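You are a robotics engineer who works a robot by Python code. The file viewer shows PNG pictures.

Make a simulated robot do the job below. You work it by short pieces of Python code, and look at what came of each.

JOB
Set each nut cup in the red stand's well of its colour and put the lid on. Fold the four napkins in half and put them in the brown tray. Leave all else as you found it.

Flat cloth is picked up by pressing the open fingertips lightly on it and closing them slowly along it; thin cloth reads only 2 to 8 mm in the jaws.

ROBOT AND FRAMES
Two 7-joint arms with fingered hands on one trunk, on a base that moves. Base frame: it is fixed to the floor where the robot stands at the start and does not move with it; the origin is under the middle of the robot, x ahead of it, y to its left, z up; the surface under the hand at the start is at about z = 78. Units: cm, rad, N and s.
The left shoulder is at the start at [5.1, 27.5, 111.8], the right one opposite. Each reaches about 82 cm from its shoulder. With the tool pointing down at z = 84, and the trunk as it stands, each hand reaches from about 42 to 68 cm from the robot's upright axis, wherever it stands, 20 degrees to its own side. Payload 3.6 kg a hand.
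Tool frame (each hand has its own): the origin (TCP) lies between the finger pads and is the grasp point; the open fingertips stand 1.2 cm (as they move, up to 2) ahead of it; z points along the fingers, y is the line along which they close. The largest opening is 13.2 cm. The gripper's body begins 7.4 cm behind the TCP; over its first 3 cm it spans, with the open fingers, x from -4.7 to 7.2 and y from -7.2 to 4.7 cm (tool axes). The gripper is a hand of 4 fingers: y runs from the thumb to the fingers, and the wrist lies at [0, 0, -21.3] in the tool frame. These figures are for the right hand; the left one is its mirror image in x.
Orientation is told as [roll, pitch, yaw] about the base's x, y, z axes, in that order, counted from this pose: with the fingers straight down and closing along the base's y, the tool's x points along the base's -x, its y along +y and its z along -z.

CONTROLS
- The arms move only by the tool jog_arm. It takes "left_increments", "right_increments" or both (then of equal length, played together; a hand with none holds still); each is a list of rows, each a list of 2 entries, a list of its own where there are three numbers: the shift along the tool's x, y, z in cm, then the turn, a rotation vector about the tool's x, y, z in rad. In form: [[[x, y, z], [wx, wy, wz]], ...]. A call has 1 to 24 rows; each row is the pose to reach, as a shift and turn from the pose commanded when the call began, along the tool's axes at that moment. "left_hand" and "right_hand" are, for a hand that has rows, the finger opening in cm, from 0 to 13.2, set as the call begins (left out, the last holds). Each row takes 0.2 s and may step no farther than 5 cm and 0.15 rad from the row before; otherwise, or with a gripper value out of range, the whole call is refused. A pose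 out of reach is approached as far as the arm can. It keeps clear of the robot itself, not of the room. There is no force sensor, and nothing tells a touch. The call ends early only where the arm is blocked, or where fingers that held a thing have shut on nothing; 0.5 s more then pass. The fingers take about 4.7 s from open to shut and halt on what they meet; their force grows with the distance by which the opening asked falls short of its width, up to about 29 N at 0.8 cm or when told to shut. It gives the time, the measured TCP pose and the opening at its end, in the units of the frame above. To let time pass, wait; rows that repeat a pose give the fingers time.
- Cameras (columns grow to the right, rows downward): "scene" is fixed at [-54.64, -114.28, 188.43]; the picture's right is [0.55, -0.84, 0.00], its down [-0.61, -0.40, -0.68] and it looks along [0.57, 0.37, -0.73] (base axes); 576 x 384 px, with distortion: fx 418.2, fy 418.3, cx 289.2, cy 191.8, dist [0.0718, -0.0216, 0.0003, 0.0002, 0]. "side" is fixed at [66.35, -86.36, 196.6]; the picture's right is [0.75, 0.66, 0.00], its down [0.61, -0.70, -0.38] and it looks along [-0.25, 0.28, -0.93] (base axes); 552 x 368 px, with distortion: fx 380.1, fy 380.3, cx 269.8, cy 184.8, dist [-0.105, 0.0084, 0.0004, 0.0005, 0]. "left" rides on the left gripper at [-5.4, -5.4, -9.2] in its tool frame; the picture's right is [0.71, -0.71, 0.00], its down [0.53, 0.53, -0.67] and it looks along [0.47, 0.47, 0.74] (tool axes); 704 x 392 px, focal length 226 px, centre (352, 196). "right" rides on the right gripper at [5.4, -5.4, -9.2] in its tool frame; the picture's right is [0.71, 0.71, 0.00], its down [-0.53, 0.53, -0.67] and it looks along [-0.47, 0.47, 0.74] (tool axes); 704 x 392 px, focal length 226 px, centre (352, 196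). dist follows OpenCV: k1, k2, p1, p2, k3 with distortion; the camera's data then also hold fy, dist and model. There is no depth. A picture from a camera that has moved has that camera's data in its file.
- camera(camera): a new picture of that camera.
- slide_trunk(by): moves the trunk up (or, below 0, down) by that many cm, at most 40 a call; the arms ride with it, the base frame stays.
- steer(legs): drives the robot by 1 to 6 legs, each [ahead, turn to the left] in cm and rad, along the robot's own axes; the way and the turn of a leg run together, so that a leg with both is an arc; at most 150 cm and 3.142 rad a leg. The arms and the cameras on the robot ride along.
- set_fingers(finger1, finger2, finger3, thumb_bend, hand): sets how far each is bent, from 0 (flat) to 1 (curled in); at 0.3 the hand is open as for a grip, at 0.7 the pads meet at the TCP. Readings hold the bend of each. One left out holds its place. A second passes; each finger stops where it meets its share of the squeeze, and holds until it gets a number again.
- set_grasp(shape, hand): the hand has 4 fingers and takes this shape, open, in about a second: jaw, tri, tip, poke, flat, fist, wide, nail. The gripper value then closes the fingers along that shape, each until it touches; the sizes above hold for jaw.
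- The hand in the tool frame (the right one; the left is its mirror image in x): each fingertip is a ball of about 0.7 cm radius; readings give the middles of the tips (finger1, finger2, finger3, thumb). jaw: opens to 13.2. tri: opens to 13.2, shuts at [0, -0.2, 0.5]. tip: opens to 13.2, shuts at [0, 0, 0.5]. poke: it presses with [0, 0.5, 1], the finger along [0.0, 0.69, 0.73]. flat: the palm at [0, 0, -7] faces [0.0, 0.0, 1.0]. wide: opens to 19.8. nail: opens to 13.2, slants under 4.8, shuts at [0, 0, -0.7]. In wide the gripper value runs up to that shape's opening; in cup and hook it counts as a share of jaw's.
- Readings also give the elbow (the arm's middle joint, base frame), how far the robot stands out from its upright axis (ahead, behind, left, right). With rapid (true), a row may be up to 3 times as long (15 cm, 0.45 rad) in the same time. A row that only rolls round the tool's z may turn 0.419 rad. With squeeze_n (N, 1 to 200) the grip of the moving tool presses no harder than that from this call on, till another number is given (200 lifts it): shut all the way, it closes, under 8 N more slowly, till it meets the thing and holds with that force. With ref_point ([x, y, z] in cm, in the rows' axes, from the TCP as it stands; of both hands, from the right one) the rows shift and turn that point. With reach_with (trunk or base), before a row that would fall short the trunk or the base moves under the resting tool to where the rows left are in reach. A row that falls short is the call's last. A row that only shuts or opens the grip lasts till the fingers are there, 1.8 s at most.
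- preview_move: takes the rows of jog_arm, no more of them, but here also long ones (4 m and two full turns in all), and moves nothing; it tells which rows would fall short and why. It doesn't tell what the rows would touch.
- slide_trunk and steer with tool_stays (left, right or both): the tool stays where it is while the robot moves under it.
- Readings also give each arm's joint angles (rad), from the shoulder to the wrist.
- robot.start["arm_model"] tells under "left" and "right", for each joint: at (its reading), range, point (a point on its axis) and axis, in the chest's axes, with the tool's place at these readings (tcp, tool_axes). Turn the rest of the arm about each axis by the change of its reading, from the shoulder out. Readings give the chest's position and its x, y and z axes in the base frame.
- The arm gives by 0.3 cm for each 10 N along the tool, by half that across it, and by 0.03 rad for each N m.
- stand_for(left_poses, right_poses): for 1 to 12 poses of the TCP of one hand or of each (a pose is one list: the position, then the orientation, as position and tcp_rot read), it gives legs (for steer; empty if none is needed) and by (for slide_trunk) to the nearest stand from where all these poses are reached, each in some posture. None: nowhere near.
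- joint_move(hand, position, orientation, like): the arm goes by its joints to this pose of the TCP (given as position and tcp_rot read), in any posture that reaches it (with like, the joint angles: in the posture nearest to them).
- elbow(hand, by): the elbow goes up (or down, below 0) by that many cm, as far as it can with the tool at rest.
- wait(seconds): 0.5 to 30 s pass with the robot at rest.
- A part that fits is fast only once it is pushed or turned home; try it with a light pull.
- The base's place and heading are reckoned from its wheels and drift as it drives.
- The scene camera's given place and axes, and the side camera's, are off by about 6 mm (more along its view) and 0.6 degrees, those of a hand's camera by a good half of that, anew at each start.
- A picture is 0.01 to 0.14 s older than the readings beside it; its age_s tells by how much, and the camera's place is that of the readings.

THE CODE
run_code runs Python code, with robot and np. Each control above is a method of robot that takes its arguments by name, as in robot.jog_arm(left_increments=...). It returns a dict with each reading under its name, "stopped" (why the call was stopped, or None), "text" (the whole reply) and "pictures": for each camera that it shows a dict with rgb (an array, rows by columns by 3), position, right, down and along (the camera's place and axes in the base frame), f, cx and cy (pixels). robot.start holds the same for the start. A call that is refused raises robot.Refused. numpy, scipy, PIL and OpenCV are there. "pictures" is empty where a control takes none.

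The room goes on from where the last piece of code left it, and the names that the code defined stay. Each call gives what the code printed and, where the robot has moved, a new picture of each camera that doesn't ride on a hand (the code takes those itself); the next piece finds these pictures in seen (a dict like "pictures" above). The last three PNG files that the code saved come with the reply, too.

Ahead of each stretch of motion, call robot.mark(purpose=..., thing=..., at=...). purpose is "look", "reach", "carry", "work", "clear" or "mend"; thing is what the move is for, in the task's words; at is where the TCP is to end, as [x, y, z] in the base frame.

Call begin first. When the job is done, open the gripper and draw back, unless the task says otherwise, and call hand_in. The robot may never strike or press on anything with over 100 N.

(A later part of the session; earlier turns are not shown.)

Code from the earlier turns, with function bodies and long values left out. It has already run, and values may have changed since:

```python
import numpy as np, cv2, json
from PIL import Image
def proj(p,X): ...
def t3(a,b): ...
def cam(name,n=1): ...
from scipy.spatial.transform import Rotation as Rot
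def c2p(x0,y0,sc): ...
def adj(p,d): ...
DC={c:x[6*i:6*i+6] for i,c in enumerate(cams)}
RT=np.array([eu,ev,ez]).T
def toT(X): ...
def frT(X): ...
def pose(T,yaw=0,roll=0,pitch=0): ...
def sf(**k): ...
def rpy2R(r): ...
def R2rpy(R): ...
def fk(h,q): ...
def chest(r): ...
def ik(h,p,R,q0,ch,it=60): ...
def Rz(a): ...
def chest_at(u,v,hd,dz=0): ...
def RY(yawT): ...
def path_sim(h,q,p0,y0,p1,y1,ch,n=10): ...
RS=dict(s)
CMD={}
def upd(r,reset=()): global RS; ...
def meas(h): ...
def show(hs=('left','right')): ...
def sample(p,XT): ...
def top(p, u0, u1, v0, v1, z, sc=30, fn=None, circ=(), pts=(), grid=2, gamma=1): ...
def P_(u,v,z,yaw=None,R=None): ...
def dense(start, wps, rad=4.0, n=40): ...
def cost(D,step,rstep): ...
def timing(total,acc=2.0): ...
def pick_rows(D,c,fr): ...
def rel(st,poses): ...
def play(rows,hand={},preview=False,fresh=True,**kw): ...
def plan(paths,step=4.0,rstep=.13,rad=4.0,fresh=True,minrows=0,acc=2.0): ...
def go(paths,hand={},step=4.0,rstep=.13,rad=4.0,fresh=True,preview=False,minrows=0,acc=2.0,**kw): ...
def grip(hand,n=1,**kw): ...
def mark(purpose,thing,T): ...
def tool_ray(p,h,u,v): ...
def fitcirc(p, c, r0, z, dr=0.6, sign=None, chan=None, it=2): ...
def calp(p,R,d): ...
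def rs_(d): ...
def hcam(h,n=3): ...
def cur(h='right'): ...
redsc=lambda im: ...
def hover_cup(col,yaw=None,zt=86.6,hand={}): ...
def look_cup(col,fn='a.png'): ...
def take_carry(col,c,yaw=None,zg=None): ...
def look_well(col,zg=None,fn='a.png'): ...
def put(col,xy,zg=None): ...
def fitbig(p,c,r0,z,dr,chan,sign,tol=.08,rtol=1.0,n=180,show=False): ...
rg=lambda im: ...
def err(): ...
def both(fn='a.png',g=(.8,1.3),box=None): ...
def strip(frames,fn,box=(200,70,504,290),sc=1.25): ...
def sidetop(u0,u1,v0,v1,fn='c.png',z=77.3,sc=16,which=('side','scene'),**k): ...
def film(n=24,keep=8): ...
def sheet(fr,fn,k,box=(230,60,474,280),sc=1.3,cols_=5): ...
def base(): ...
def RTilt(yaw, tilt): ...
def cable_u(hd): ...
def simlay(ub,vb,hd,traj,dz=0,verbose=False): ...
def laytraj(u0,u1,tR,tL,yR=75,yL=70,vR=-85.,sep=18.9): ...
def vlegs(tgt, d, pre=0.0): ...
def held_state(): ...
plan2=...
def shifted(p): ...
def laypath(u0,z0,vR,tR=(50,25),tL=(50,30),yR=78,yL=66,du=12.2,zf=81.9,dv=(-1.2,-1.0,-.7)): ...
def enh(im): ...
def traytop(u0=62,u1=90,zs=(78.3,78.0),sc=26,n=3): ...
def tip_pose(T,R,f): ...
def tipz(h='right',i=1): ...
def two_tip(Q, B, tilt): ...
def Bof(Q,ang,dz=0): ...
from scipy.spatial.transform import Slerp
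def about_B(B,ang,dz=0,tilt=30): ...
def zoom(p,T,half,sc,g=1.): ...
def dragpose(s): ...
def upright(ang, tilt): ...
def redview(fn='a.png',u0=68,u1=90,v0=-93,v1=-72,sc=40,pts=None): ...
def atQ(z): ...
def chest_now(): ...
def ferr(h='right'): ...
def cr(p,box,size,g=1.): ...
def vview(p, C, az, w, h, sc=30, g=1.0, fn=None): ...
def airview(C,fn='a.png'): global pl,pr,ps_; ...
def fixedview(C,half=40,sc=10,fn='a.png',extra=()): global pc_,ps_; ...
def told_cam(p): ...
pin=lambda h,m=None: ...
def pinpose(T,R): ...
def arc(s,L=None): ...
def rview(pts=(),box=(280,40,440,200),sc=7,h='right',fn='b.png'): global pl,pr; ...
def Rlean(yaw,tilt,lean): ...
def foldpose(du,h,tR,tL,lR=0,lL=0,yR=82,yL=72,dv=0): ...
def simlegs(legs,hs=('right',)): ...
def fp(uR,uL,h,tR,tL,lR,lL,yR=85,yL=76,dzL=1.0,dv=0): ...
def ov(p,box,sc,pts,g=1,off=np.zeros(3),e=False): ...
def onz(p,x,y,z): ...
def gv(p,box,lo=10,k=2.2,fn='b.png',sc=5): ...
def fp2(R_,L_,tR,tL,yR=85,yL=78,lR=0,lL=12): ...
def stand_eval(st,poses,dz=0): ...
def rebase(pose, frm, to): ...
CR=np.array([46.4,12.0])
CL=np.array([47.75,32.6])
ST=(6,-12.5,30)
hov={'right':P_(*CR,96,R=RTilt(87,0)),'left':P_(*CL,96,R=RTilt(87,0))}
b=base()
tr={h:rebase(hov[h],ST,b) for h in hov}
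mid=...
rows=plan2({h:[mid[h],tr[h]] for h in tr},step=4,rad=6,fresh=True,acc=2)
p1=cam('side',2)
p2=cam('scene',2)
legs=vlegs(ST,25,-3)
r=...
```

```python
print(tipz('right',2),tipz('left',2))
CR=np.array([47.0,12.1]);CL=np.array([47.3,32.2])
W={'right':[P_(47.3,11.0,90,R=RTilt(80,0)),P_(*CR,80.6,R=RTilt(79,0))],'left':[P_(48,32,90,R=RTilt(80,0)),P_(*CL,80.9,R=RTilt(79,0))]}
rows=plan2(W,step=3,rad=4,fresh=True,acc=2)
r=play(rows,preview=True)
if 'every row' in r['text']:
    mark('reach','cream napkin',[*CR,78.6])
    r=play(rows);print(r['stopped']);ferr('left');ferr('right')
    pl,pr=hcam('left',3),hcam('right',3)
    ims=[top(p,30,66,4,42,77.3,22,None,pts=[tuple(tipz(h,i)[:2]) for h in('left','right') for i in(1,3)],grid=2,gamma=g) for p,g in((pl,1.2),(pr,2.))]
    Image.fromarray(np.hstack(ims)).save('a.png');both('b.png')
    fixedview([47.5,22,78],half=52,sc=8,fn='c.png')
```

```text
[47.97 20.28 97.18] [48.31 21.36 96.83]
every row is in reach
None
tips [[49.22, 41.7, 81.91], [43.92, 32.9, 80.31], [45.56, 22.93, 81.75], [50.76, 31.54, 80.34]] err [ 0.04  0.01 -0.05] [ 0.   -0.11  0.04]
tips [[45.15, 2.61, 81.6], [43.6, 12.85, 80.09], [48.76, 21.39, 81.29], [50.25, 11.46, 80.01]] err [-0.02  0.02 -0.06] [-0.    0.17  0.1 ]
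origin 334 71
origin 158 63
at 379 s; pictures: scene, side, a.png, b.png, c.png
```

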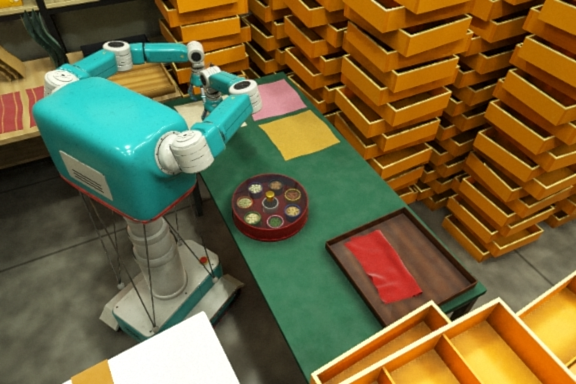

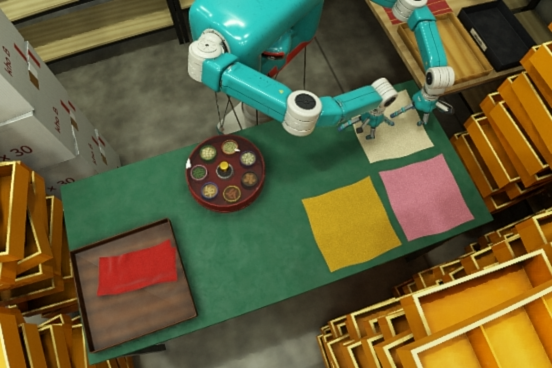

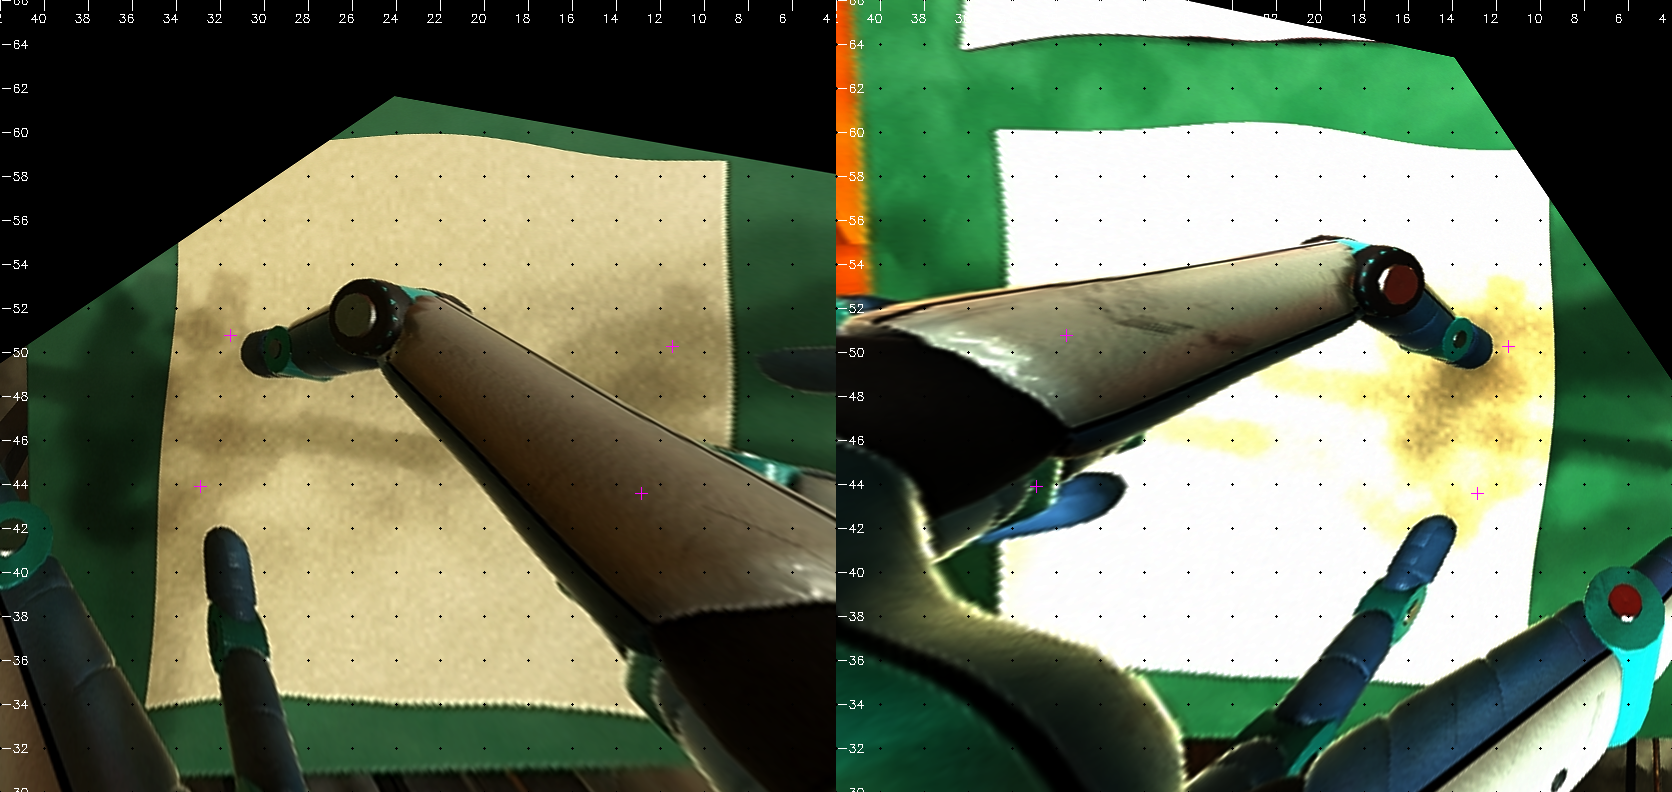

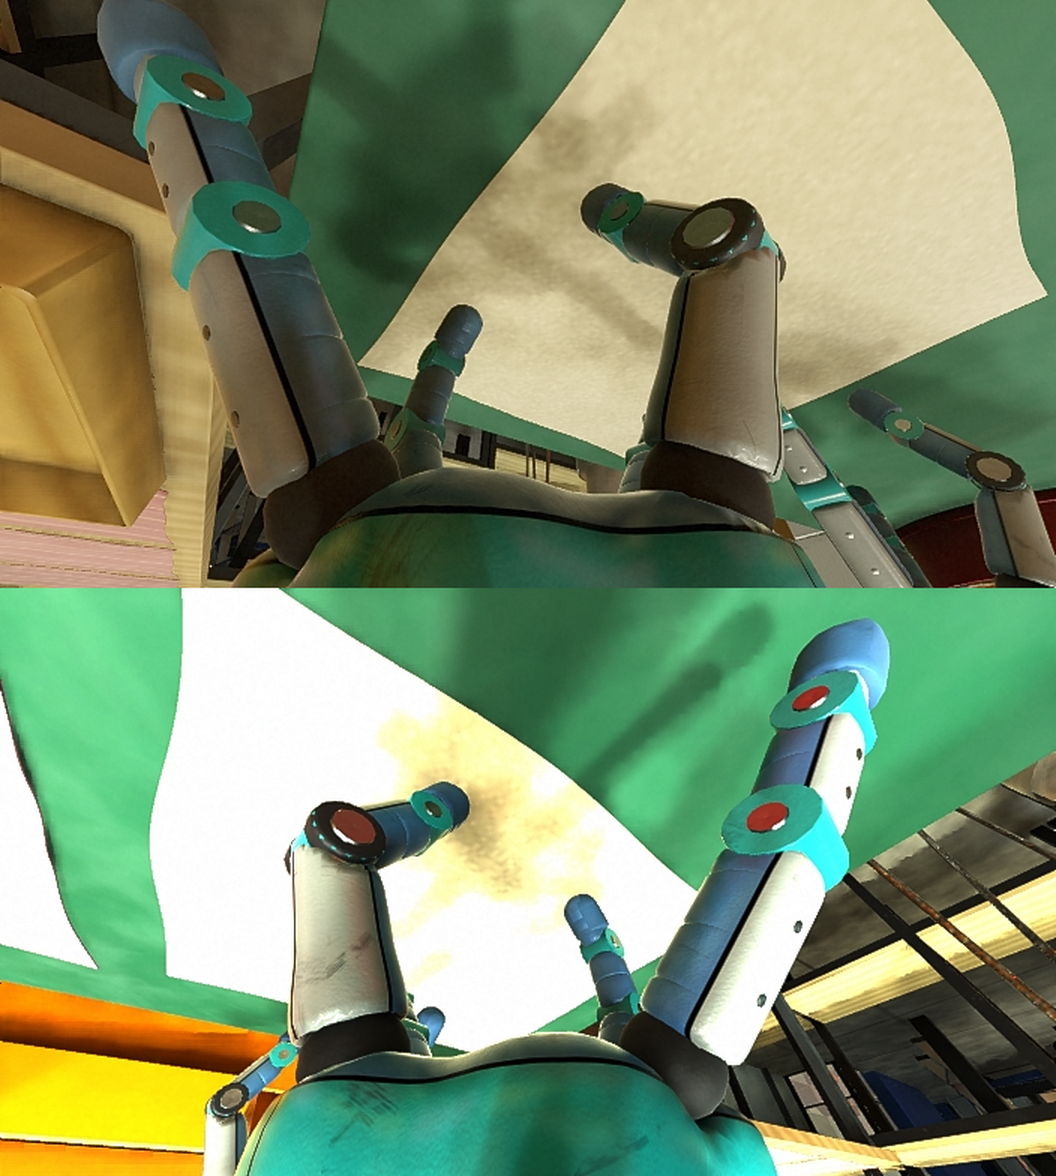

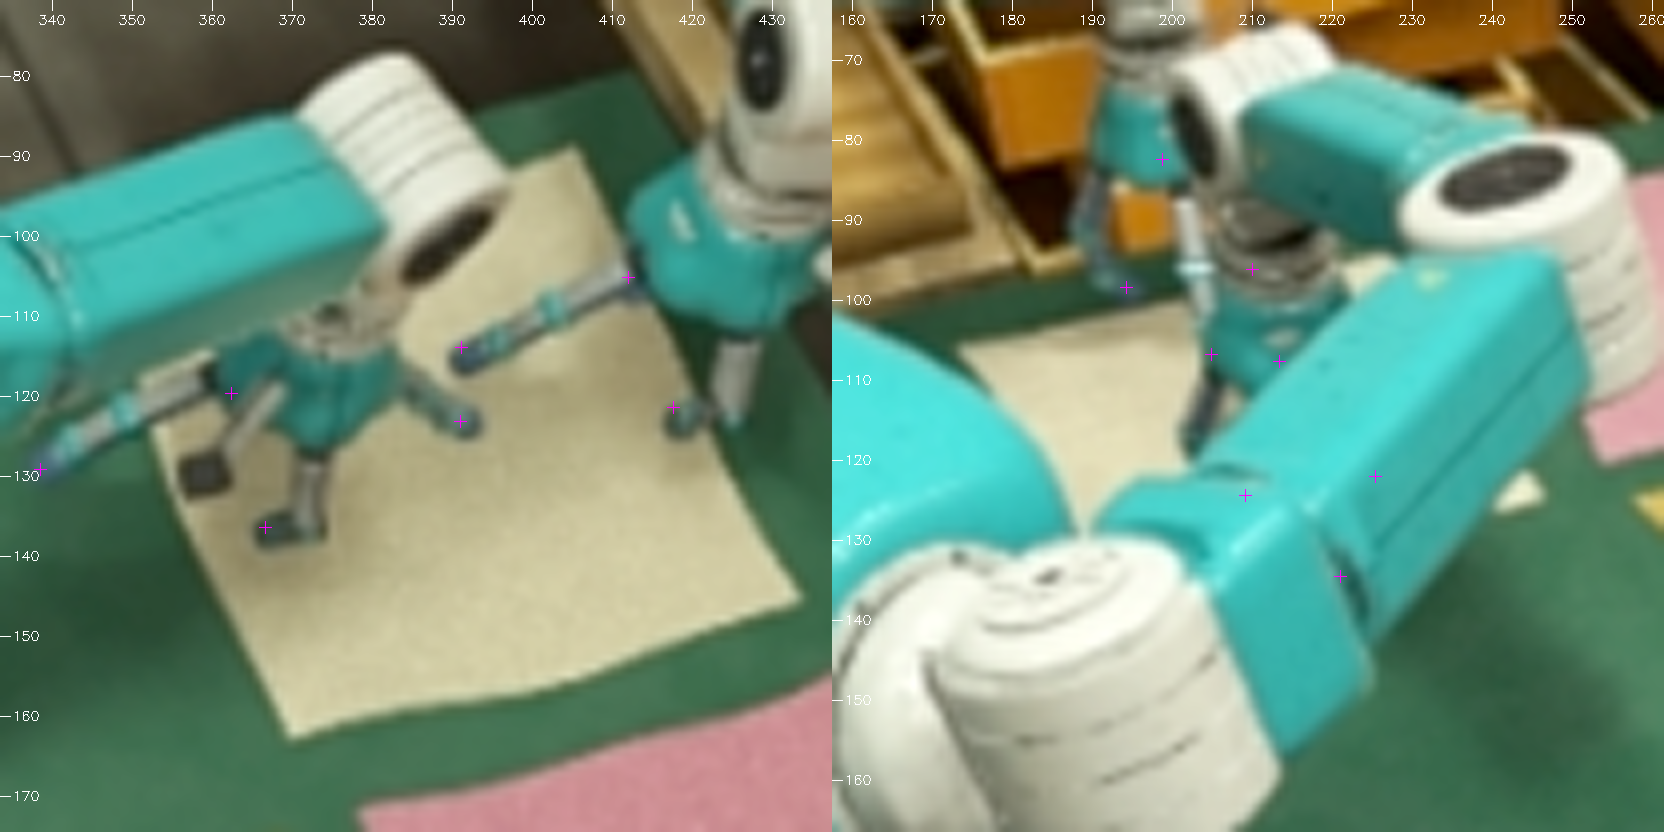

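```python
from scipy.optimize import least_squares
from scipy.ndimage import map_coordinates,gaussian_filter1d
pS=adj(p1,DC['side']);ZN=77.3
def rg_(im): im=im.astype(float);return (im[...,0]-im[...,1])/(im[...,0]+im[...,1]+1)
def outline(c,p=pS,z=ZN):
    an=np.linspace(0,2*np.pi,360,endpoint=False);out=[]
    for a in an:
        rr=np.arange(10,20,.04);T=np.c_[c[0]+rr*np.cos(a),c[1]+rr*np.sin(a),np.full(len(rr),z)]
        uv=proj(p,np.array([frT(t) for t in T[::25]]));uv=np.c_[np.interp(np.arange(len(rr)),np.arange(0,len(rr),25),uv[:,0]),np.interp(np.arange(len(rr)),np.arange(0,len(rr),25),uv[:,1])]
        s=map_coordinates(p['rgb'][...,0].astype(float),uv[:,::-1].T,order=1)
        i0=np.argmax(s<.5*(s[:20].mean()+45));hi=s[max(0,i0-35):i0-20].mean();lo=s[i0+15:i0+28].min() if i0+16<len(s) else 45
        i=np.argmax(s<.5*(hi+lo));out.append(T[i])
    return np.array(out)
OL={'cream':outline((47.5,23)),'pink':outline((76.5,23)),'yellow':outline((76.6,-5))}
def normals(O):
    d=np.roll(O,-3,0)-np.roll(O,3,0);n=np.c_[d[:,1],-d[:,0],0*d[:,0]];n/=np.linalg.norm(n,axis=1)[:,None]
    d1=np.roll(O,-4,0)-O;d2=O-np.roll(O,4,0);cs=(d1*d2).sum(1)/np.linalg.norm(d1,axis=1)/np.linalg.norm(d2,axis=1)
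    return n,cs>.93
def fitcam(h,p,names,init=None,its=(14,7,4),sig=(3.,np.radians(3))):
    P0=meas(h)[0];O=np.vstack([OL[n] for n in names]);N=np.vstack([normals(OL[n])[0] for n in names]);ok0=np.concatenate([normals(OL[n])[1] for n in names])
    Ob=np.array([frT(t) for t in O]);Nb=np.array([frT(t) for t in O+N*.5])
    def mv(x):
        q=dict(p);R=Rot.from_rotvec(RT@x[3:]).as_matrix();q['position']=P0+RT@x[:3]+R@(np.array(p['position'])-P0)
        for k in('right','down','along'): q[k]=R@np.array(p[k])
        return q
    x=np.zeros(6) if init is None else np.array(init,float);I=p['rgb'].astype(float)
    for w in its:
        q=mv(x);uv=proj(q,Ob);fr_=((Ob-q['position'])@q['along'])>2
        tg=proj(q,np.roll(Ob,-2,0))-proj(q,np.roll(Ob,2,0));nn=np.c_[tg[:,1],-tg[:,0]];nn/=np.linalg.norm(nn,axis=1)[:,None]+1e-9
        nn*=np.sign(((proj(q,Nb)-uv)*nn).sum(1))[:,None];obs=[];ss=np.arange(-w-3,w+3.01,.25)
        for i in np.where(ok0&fr_)[0]:
            L=uv[i]+ss[:,None]*nn[i]
            if L.min()<1 or L[:,0].max()>702 or L[:,1].max()>390: continue
            c=np.array([map_coordinates(I[...,k],L[:,::-1].T,order=1) for k in range(3)]).T
            g=-np.gradient(gaussian_filter1d(c[:,0],2));j=12+np.argmax(g[12:-12]);a,b_=c[j-11],c[j+11]
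            if b_[1]>1.25*b_[0] and b_[1]>1.08*b_[2] and b_[2]<1.75*b_[0] and a[0]>.92*a[1] and a[0]>105 and g[j]>5: obs.append((i,L[j]))
        ix=[o[0] for o in obs];Q=np.array([o[1] for o in obs]);dist=np.linalg.norm(Ob[ix]-q['position'],axis=1)
        sc_=np.abs(((proj(q,Nb[ix])-uv[ix])*nn[ix]).sum(1))/.5;wt=1/np.sqrt(.5**2+(.07*sc_)**2)
        f=lambda x:np.r_[((proj(mv(x),Ob[ix])-Q)*nn[ix]).sum(1)*wt,x[:3]/sig[0],x[3:]/sig[1]]
        s=least_squares(f,x,loss='soft_l1',x_scale=[1,1,1,.03,.03,.03]);x=s.x
    cov=np.linalg.inv(s.jac.T@s.jac);sd=np.sqrt(np.diag(cov))*3
    print(h,'n',len(ix),'rms',round(float(np.sqrt(np.mean(s.fun**2))),2),'shift',x[:3].round(2),'+-',sd[:3].round(2),'rot(u,v,z)',np.degrees(x[3:]).round(2),'+-',np.degrees(sd[3:]).round(2))
    im=p['rgb'].copy();im=cv2.resize(im,None,fx=2,fy=2)
    for t in Q: cv2.circle(im,(int(t[0]*2+1),int(t[1]*2+1)),2,(255,0,255),-1)
    return x,im
xl,il=fitcam('left',pl,['cream']);xr,ir=fitcam('right',pr,['cream','pink'])
Image.fromarray(np.vstack([il,ir])).save('a.png')
def span(name,v):
    O=OL[name];c=O[:,0].mean();o=[]
    for m in(O[:,0]<c-9,O[:,0]>c+9):
        S=O[m&(np.abs(O[:,1]-v)<1.2)];o.append(S[:,0].mean())
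    return np.round([o[0],o[1],(o[0]+o[1])/2,o[1]-o[0]],2)
for v in(12,14,18,23,28,31,33): print(v,span('cream',v))
```

```text
left n 254 rms 0.48 shift [ 1.2   0.79 -0.1 ] +- [0.11 0.03 0.08] rot(u,v,z) [-0.1  -0.24 -1.03] +- [0.23 0.34 0.25]
right n 288 rms 0.75 shift [ 0.66  0.25 -0.05] +- [0.1  0.03 0.08] rot(u,v,z) [ 0.81  1.64 -0.43] +- [0.27 0.25 0.21]
12 [35.82 59.47 47.64 23.65]
14 [34.44 59.64 47.04 25.2 ]
18 [35.03 60.31 47.67 25.28]
23 [35.18 60.94 48.06 25.76]
28 [35.61 60.76 48.18 25.15]
31 [35.75 60.7  48.22 24.95]
33 [35.65 60.75 48.2  25.1 ]
at 379 s; pictures: a.png
```

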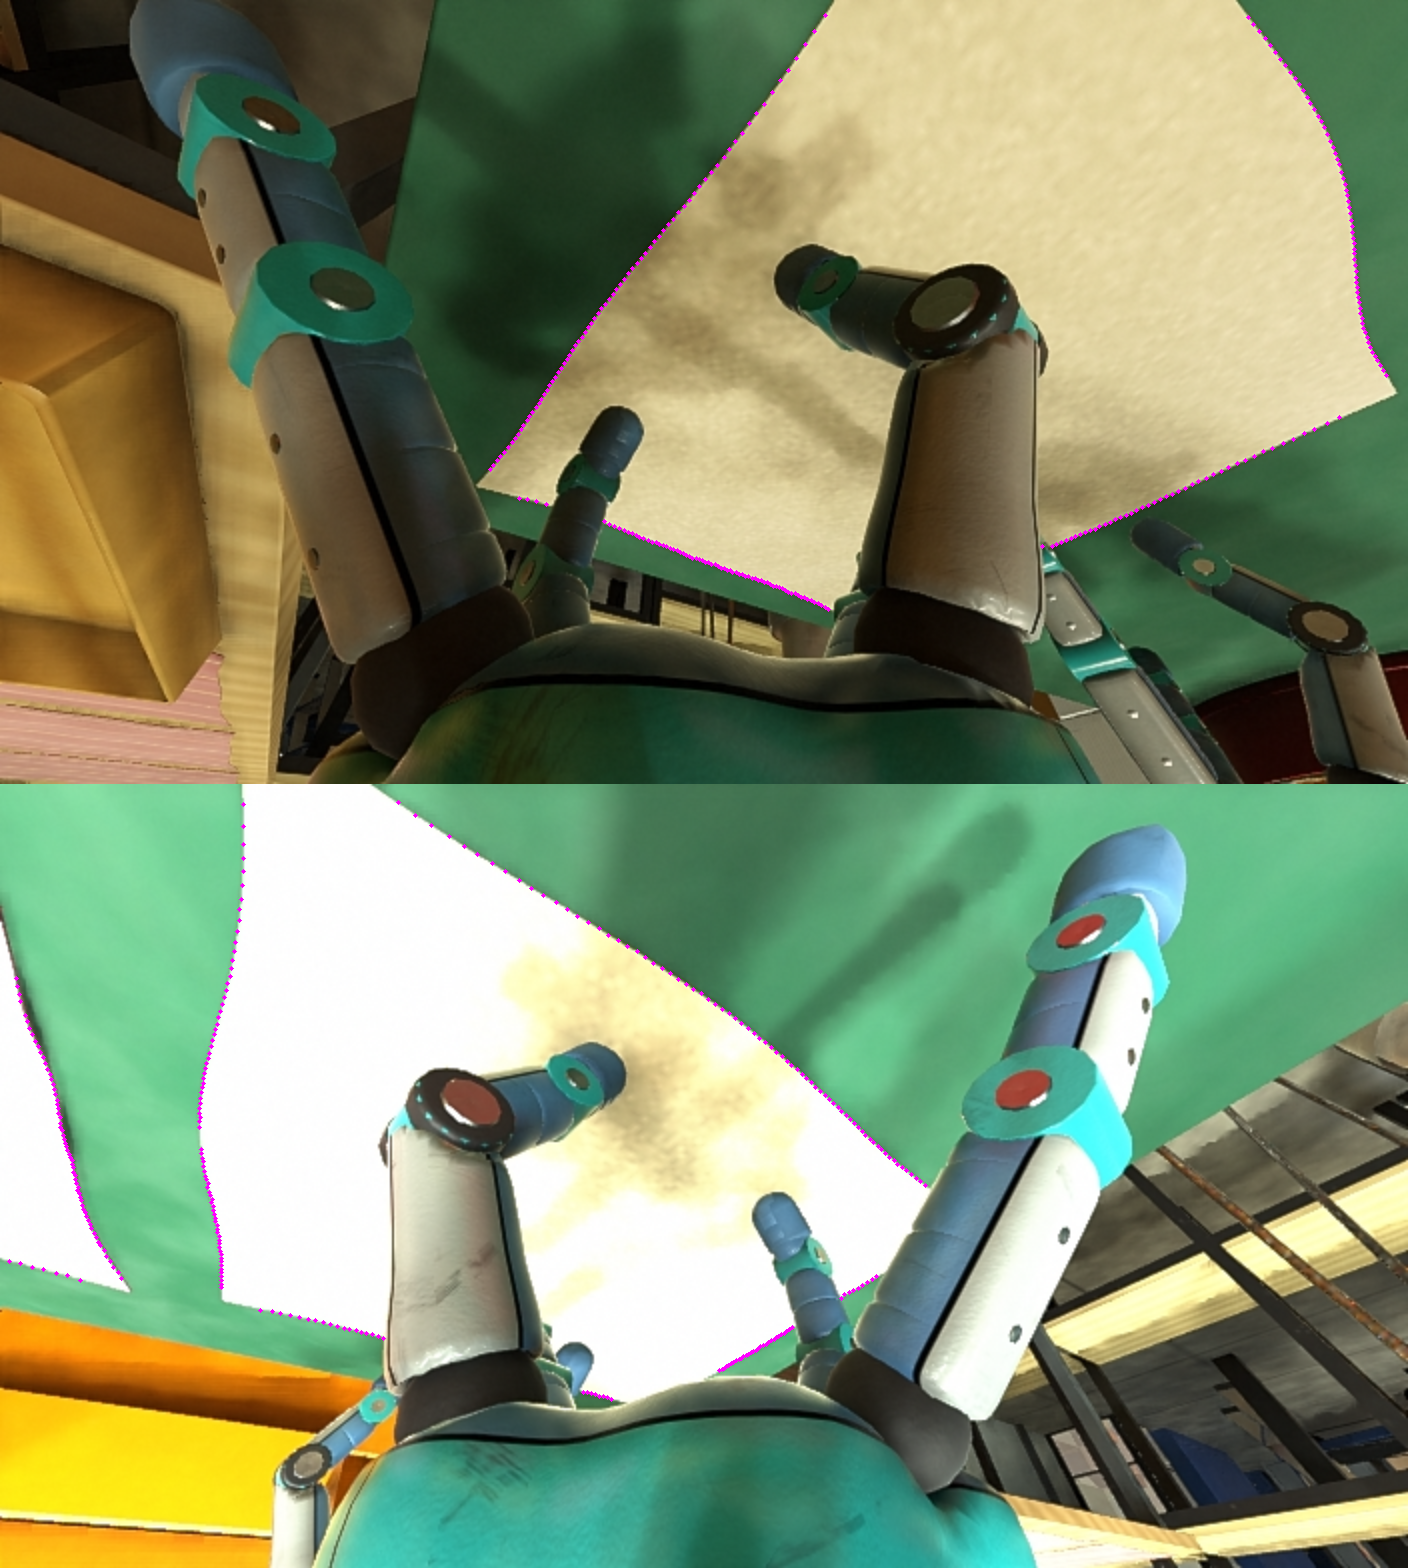

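```python
CR=np.array([46.3,11.9]);CL=np.array([47.0,32.0])
RR_=RTilt(80,1.7);RL_=RTilt(80,0)
W={'right':[pinpose([*CR,79.2],RR_),pinpose([*CR,77.95],RR_)],'left':[pinpose([*CL,79.4],RL_),pinpose([*CL,78.1],RL_)]}
rows=plan2(W,step=.6,rad=.5,fresh=False,acc=2)
t0={h:np.array(RS[h+'_fingertips']) for h in('left','right')}
r=play(rows,fresh=False);print(r['stopped']);ferr('left');ferr('right')
for h in t0: print(h,(np.array(RS[h+'_fingertips'])-t0[h])[[1,3]].round(2).tolist())
```

```text
None
tips [[48.75, 41.5, 79.96], [43.56, 32.63, 78.37], [45.35, 22.68, 79.8], [50.42, 31.37, 78.38]] err [-0.01 -0.01  0.3 ] [-0.17 -0.11  0.24]
tips [[44.56, 2.39, 79.86], [42.85, 12.59, 78.28], [47.81, 21.24, 79.57], [49.52, 11.33, 78.36]] err [-0.06  0.03  0.36] [-0.38  0.11  0.  ]
left [[0.0, 0.0, 0.0], [0.0, 0.0, 0.0]]
right [[0.0, 0.0, 0.0], [0.0, 0.0, 0.0]]
at 380 s; pictures: scene, side
```

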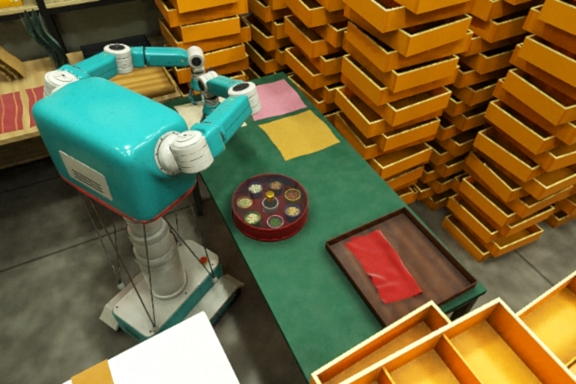

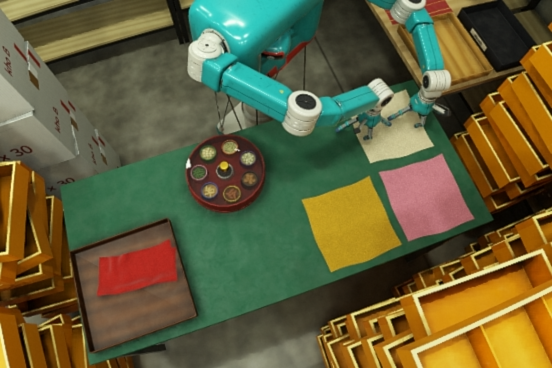

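```python
def edges(name,fn='a.png',zs=(77.4,77.3),box=(30,66,4,42),sc=22,off={'left':(1.2,.79),'right':(.66,.25)}):
    global pl,pr,pS2
    pl,pr=hcam('left',3),hcam('right',3);pS2=adj(cam('side',3),DC['side']);ims=[]
    for h,p,g,z in(('left',pl,1.2,zs[0]),('right',pr,2.,zs[1]),('side',pS2,1,ZN)):
        if h!='side':
            x=XF[h];P0=meas(h)[0];R=Rot.from_rotvec(RT@x[3:]).as_matrix();q=dict(p);q['position']=P0+RT@x[:3]+R@(np.array(p['position'])-P0)
            for k in('right','down','along'): q[k]=R@np.array(p[k])
            p=q
        im=top(p,*box,ZN,sc,None,grid=2,gamma=g)
        for t in OL[name][::2]: cv2.circle(im,(int((box[3]-t[1])*sc),int((box[1]-t[0])*sc)),1,(255,0,255),-1)
        ims.append(im)
    Image.fromarray(np.hstack(ims[:2])).save(fn);Image.fromarray(ims[2]).save('b.png')
XF={'left':xl,'right':xr}
RR_=RTilt(80,1.4);RL_=RTilt(80,-.1)
mark('reach','cream napkin',[*CR,78.6])
def at(dR,dL): return {'right':pinpose([*CR,77.95+dR],RR_),'left':pinpose([*CL,78.1+dL],RL_)}
a=at(.04,0)
r=play({h:[a[h]]*4 for h in a},hand={'left':3.0,'right':3.0},fresh=False,squeeze_n=12);print(r['stopped'],RS['left_width'],RS['right_width'],RS['clock']);ferr('left');ferr('right')
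edges('cream')
```

```text
STOPPED: stopped in row 4 (right hand): the held thing left the tool; the commanded pose is now the measured one
clock: 382.1
left_position: [56.73, 4.25, 78.69]
left_tcp_rot: [0.0, -0.002, 0.871]
left_width: 2.28
left_shape: tip
left_bend: [0.14, 0.67, 0.17, 0.64]
left_fingertips: [[-8.74, 0.04, -0.26], [-0.04, 1.46, 0.28], [8.61, -0.02, -0.13], [0.01, -1.35, 0.34]]
left_joint angles: [1.314, 0.632, -1.25, 1.122, -1.709, 1.431, 0.031]
left_elbow: [33.5, 21.09, 104.59]
right_position: [46.1, -12.76, 78.79]
right_tcp_rot: [-0.026, 0.004, 0.872]
right_width: 3.26
right_shape: tip
right_bend: [0.05, 0.62, 0.08, 0.59]
right_fingertips: [[9.57, -0.02, -0.93], [-0.02, 2.02, 0.48], [-9.27, 0.0, -0.6], [0.0, -2.27, 0.5]]
right_joint angles: [1.606, 0.216, -1.587, 1.204, -1.522, 1.278, 2.004]
right_elbow: [35.38, -38.11, 108.8]
left joints allow a turn about the tool's z of: [2.967, -2.967]
right joints allow a turn about the tool's z of: [1.047, -4.887]
trunk travel left (down, up): [-36.8, 30.8]
robot x, y, heading: [-1.08, -16.32, 0.012]
stands out: [68.0, 25.0, 44.0, 35.0]
chest position: [0.5, -16.25, 109.08]
chest axes: [[0.9985, 0.0071, -0.0535], [-0.0071, 1.0, 0.0001], [0.0535, 0.0003, 0.9986]]
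stopped in row 4 (right hand): the held thing left the tool; the commanded pose is now the measured one
stopped in row 4 (right hand): the held thing left the tool; the commanded pose is now the measured one 2.28 3.26 382.1
tips [[48.52, 40.63, 78.97], [45.59, 32.32, 78.41], [45.53, 23.54, 78.8], [48.35, 31.78, 78.35]] err [0. 0. 0.] [0. 0. 0.]
tips [[44.63, 2.56, 79.76], [44.34, 12.35, 78.26], [47.91, 21.11, 79.35], [48.56, 11.58, 78.35]] err [0. 0. 0.] [0. 0. 0.]
at 382 s; pictures: scene, side, a.png, b.png
```

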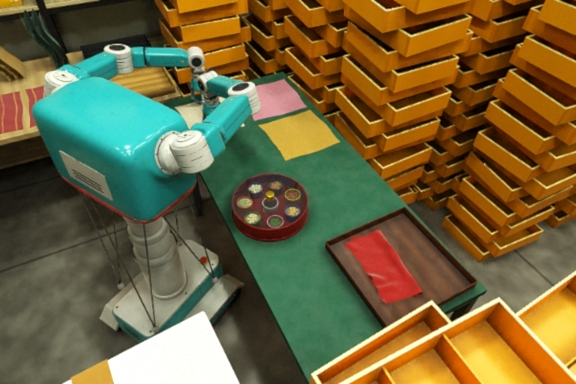

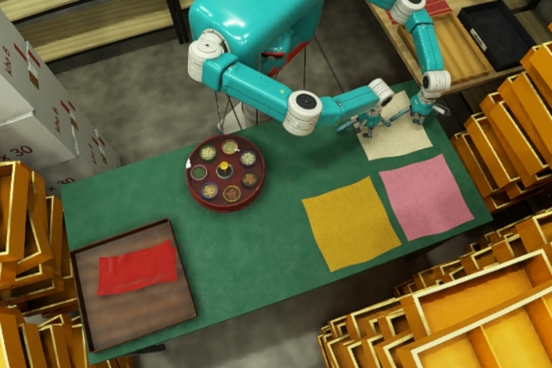

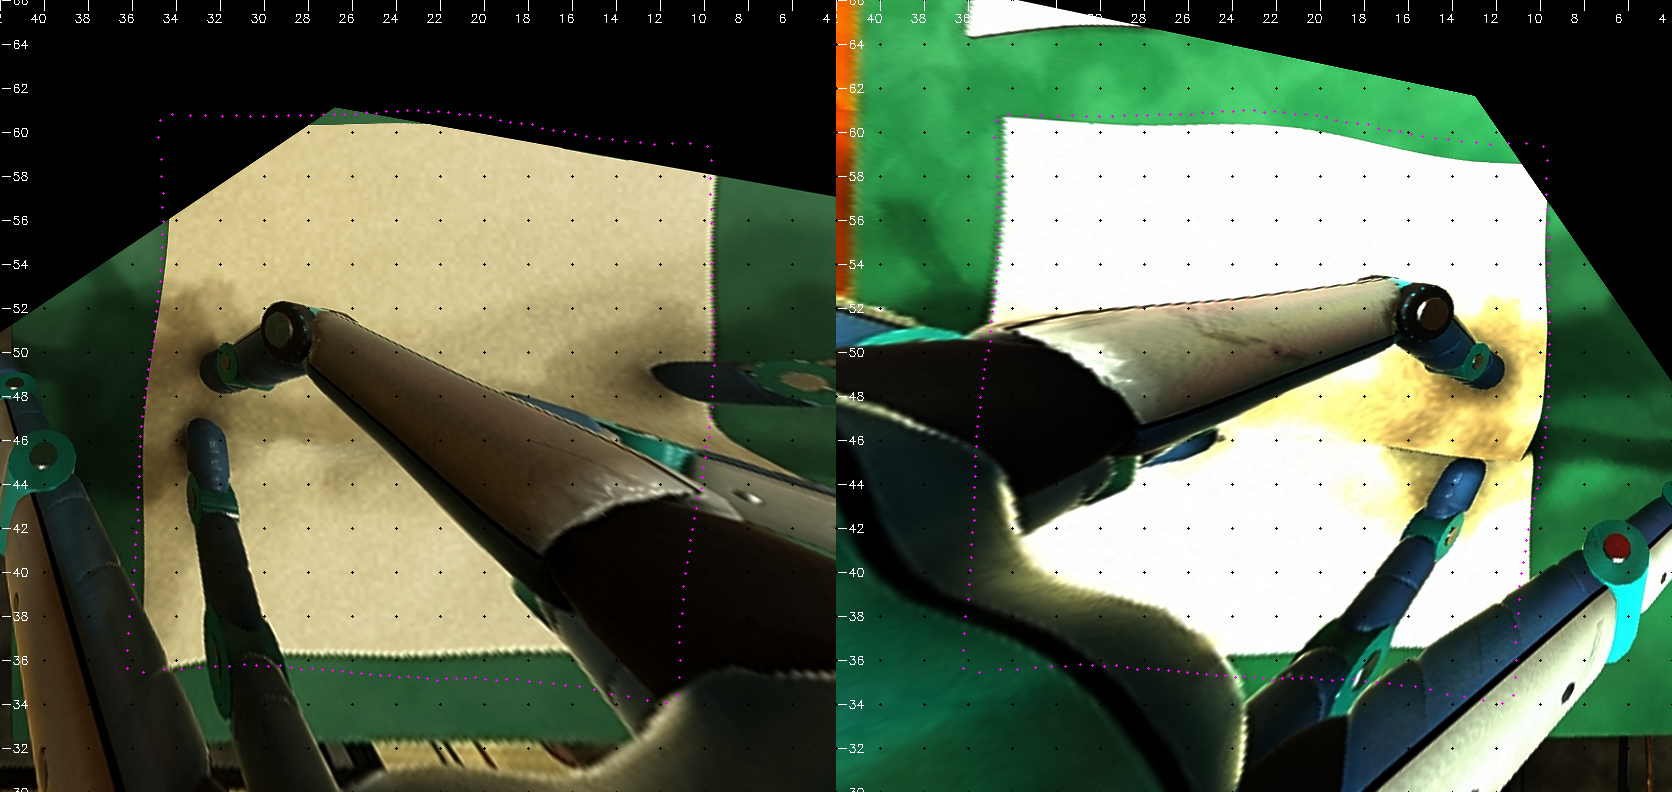

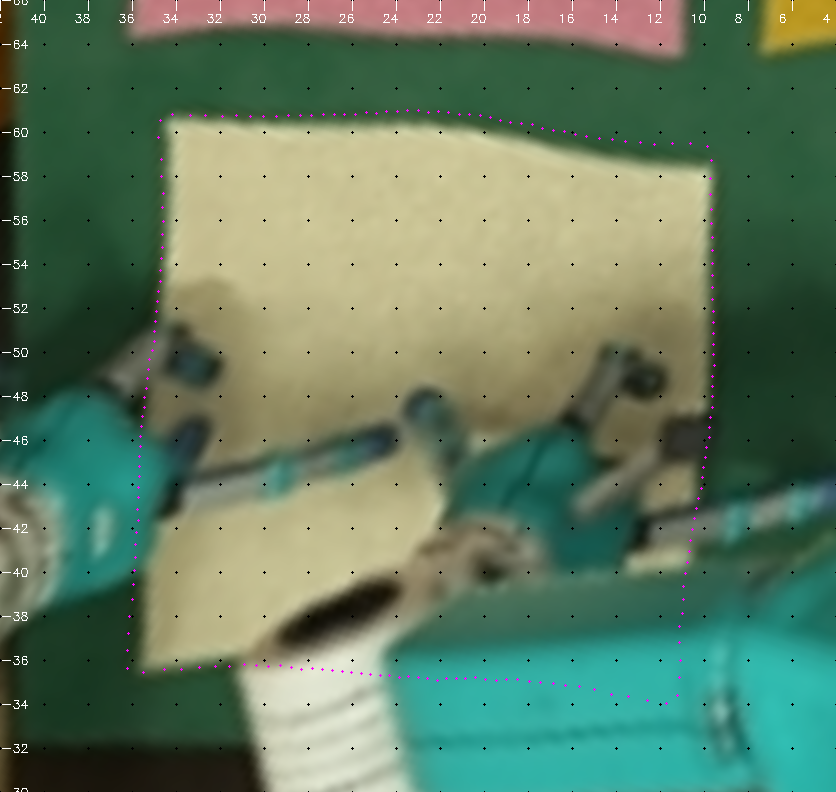

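```python
mark('mend','cream napkin: pinch the left end again',[*CL,79.6])
seq=[(0.08,.9),(0.10,1.6),(0.12,1.6),(0.14,1.6),(0.16,1.6),(0.18,1.6)]
rows={h:[at(*s)[h] for s in seq] for h in('left','right')}
r=play({h:rows[h][:1] for h in rows},hand={'right':0},fresh=False,squeeze_n=12);print(r['stopped'],RS['left_width'],RS['right_width'],RS['clock'])
r=play({h:rows[h][1:] for h in rows},hand={'left':6.4},fresh=False);print(r['stopped'],RS['left_width'],RS['right_width'],RS['clock']);ferr('left');ferr('right')
edges('cream');both('c.png')
```

```text
None 2.62 2.96 382.9
None 6.36 2.92 384.4
tips [[48.66, 41.43, 81.08], [43.13, 32.7, 79.48], [45.31, 22.91, 80.72], [50.79, 31.23, 79.63]] err [-0.03 -0.01 -0.08] [ 0.04 -0.    0.12]
tips [[44.74, 2.54, 79.74], [44.27, 12.26, 78.35], [48.0, 21.27, 79.76], [48.56, 11.57, 78.43]] err [0.12 0.06 0.22] [ 0.2  -0.23  0.01]
at 384 s; pictures: scene, side, a.png, b.png, c.png
```

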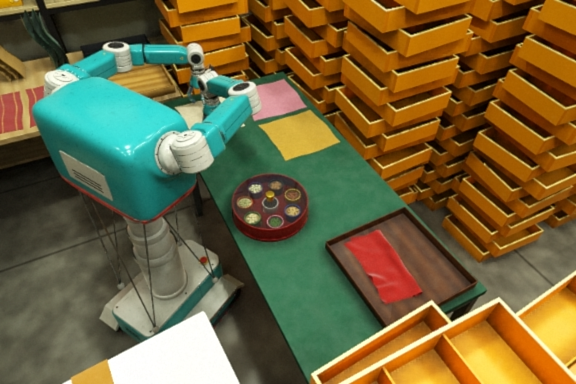

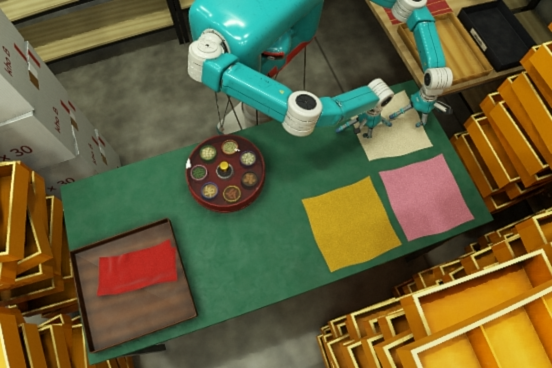

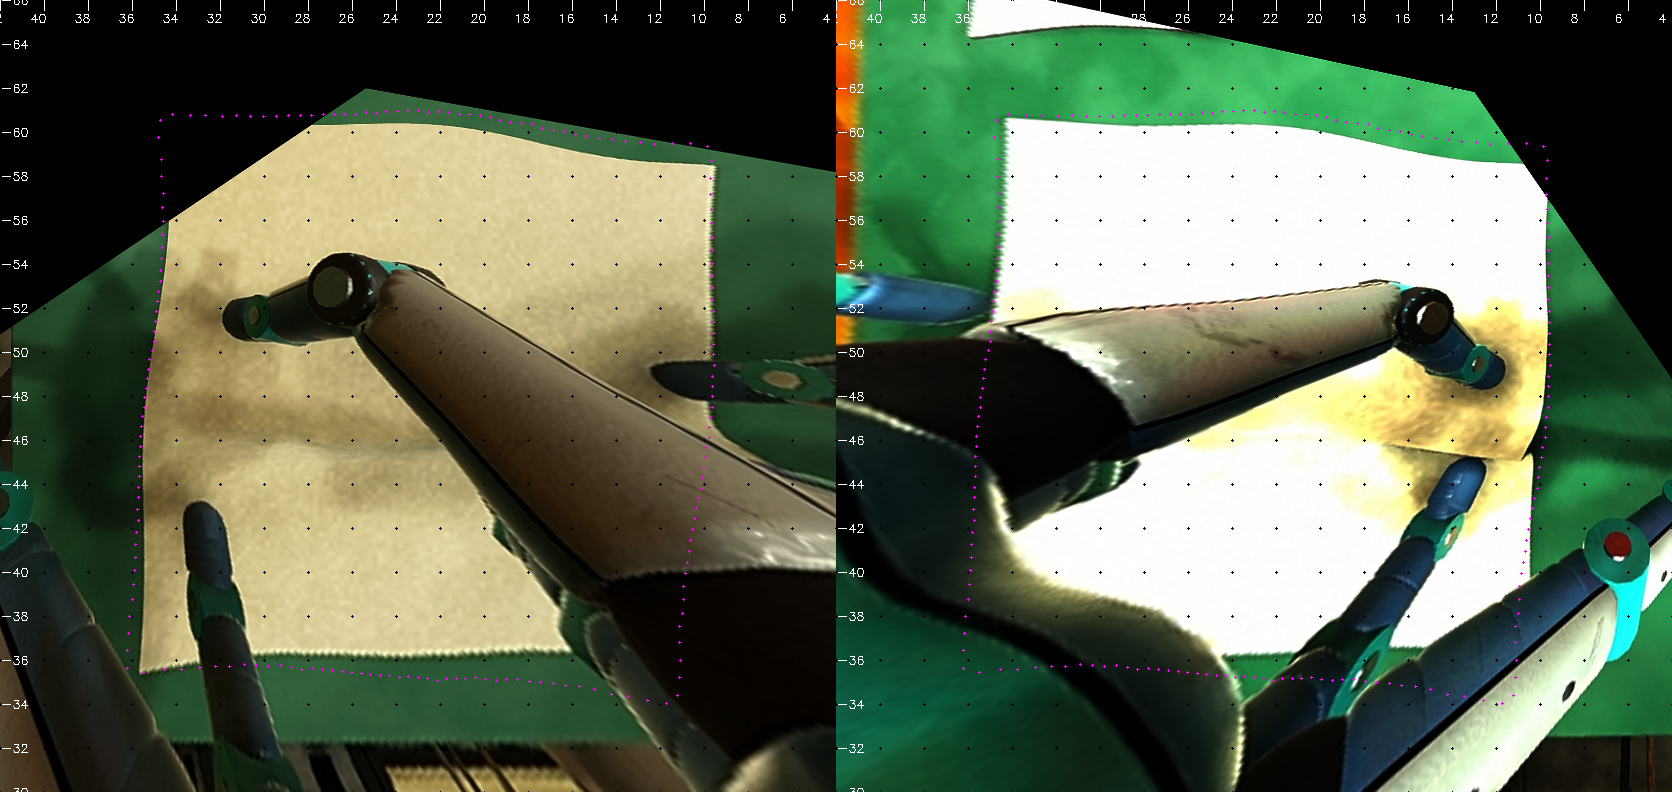

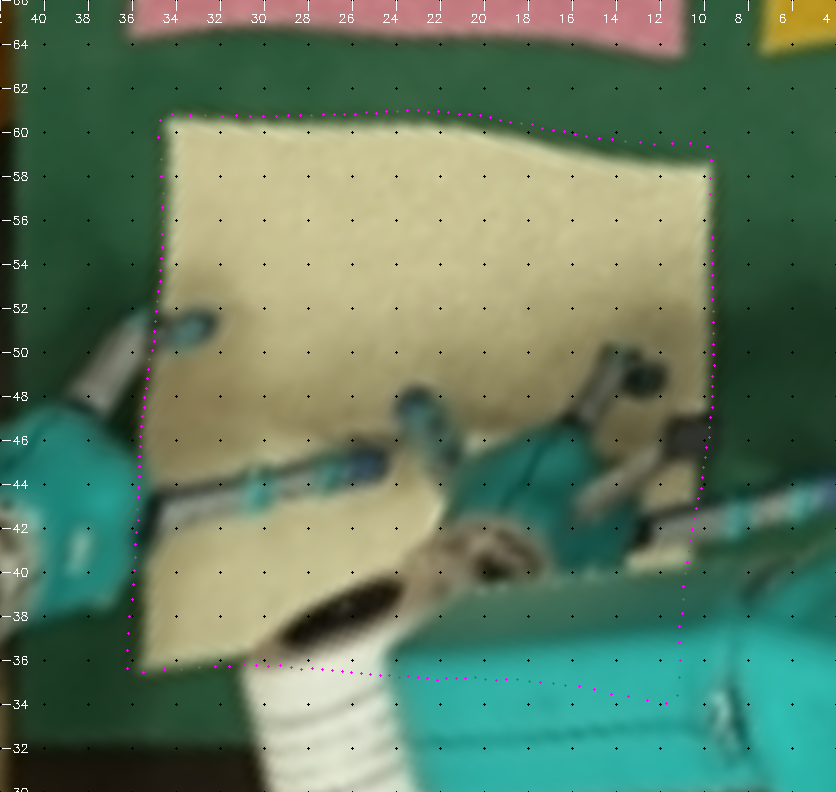

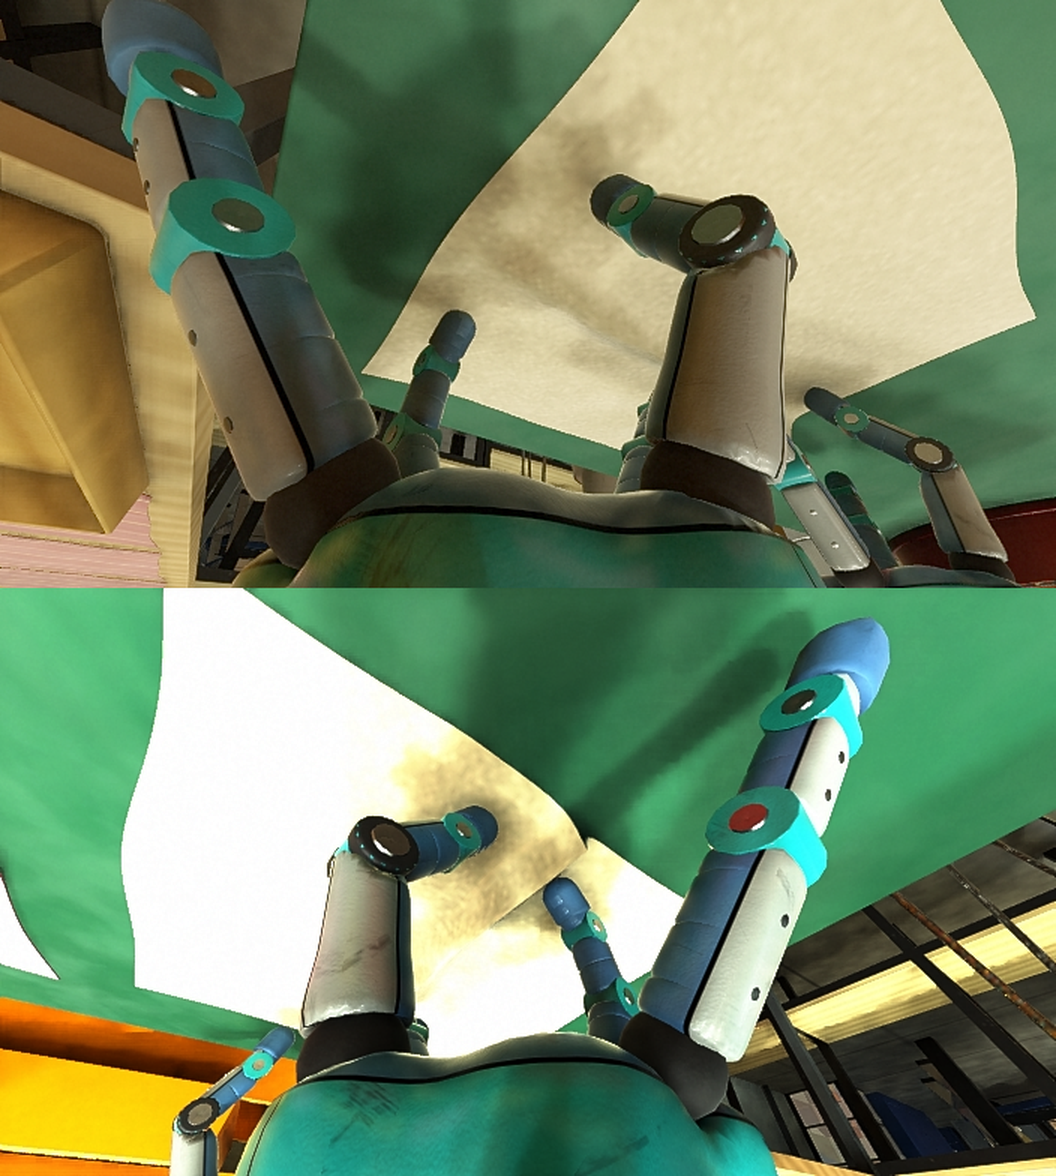

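```python
CL=np.array([46.85,31.8])
def at(zR,zL): return {'right':pinpose([*CR,zR],RR_),'left':pinpose([*CL,zL],RL_)}
def run(seq,**kw):
    r=play({h:[at(*s)[h] for s in seq] for h in('left','right')},fresh=False,**kw)
    print(r['stopped'],'w',RS['left_width'],RS['right_width'],'t',RS['clock'],'press',[round(float(meas(h)[0][2]-CMD[h][0][2]),2) for h in('left','right')],'tips',[[tipz(h,i)[[0,2]].round(2).tolist() for i in(1,3)] for h in('left','right')]);return r
r=run([(78.17,79.0),(78.2,78.4),(78.22,78.15)])
r=run([(78.25,78.15)]*2+[(78.27,78.17)]*2,hand={'left':0},squeeze_n=12)
edges('cream')
```

```text
None w 6.49 2.86 t 385.5 press [0.24, 0.16] tips [[[42.96, 78.36], [50.71, 78.39]], [[44.24, 78.17], [48.45, 78.44]]]
STOPPED: stopped in row 3 (left hand): the held thing left the tool; the commanded pose is now the measured one
clock: 387.9
left_position: [56.5, 4.1, 79.01]
left_tcp_rot: [0.002, -0.001, 0.871]
left_width: 1.33
left_shape: tip
left_bend: [0.05, 0.62, 0.05, 0.68]
left_fingertips: [[-9.59, -0.01, -0.96], [0.02, 1.87, 0.7], [9.57, -0.01, -1.0], [0.04, -0.91, 0.56]]
left_joint angles: [1.318, 0.635, -1.25, 1.134, -1.705, 1.436, 0.042]
left_elbow: [33.52, 21.2, 104.7]
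right_position: [46.2, -12.9, 78.91]
right_tcp_rot: [-0.026, 0.0, 0.873]
right_width: 2.96
right_shape: tip
right_bend: [0.05, 0.6, 0.06, 0.61]
right_fingertips: [[9.57, -0.02, -0.93], [-0.02, 2.37, 0.57], [-9.52, 0.05, -0.85], [-0.05, -2.08, 0.49]]
right_joint angles: [1.607, 0.223, -1.585, 1.211, -1.524, 1.276, 2.004]
right_elbow: [35.5, -38.19, 108.79]
left joints allow a turn about the tool's z of: [2.967, -2.967]
right joints allow a turn about the tool's z of: [1.047, -4.887]
trunk travel left (down, up): [-36.8, 30.8]
robot x, y, heading: [-1.08, -16.32, 0.012]
stands out: [68.0, 26.0, 44.0, 35.0]
chest position: [0.47, -16.25, 109.08]
chest axes: [[0.9986, 0.0074, -0.0532], [-0.0074, 1.0, 0.0001], [0.0532, 0.0003, 0.9986]]
stopped in row 3 (left hand): the held thing left the tool; the commanded pose is now the measured one
stopped in row 3 (left hand): the held thing left the tool; the commanded pose is now the measured one w 1.33 2.96 t 387.9 press [0.0, 0.0] tips [[[45.05, 78.31], [47.78, 78.45]], [[44.15, 78.28], [48.53, 78.47]]]
at 389 s; pictures: scene, side, a.png, b.png
```

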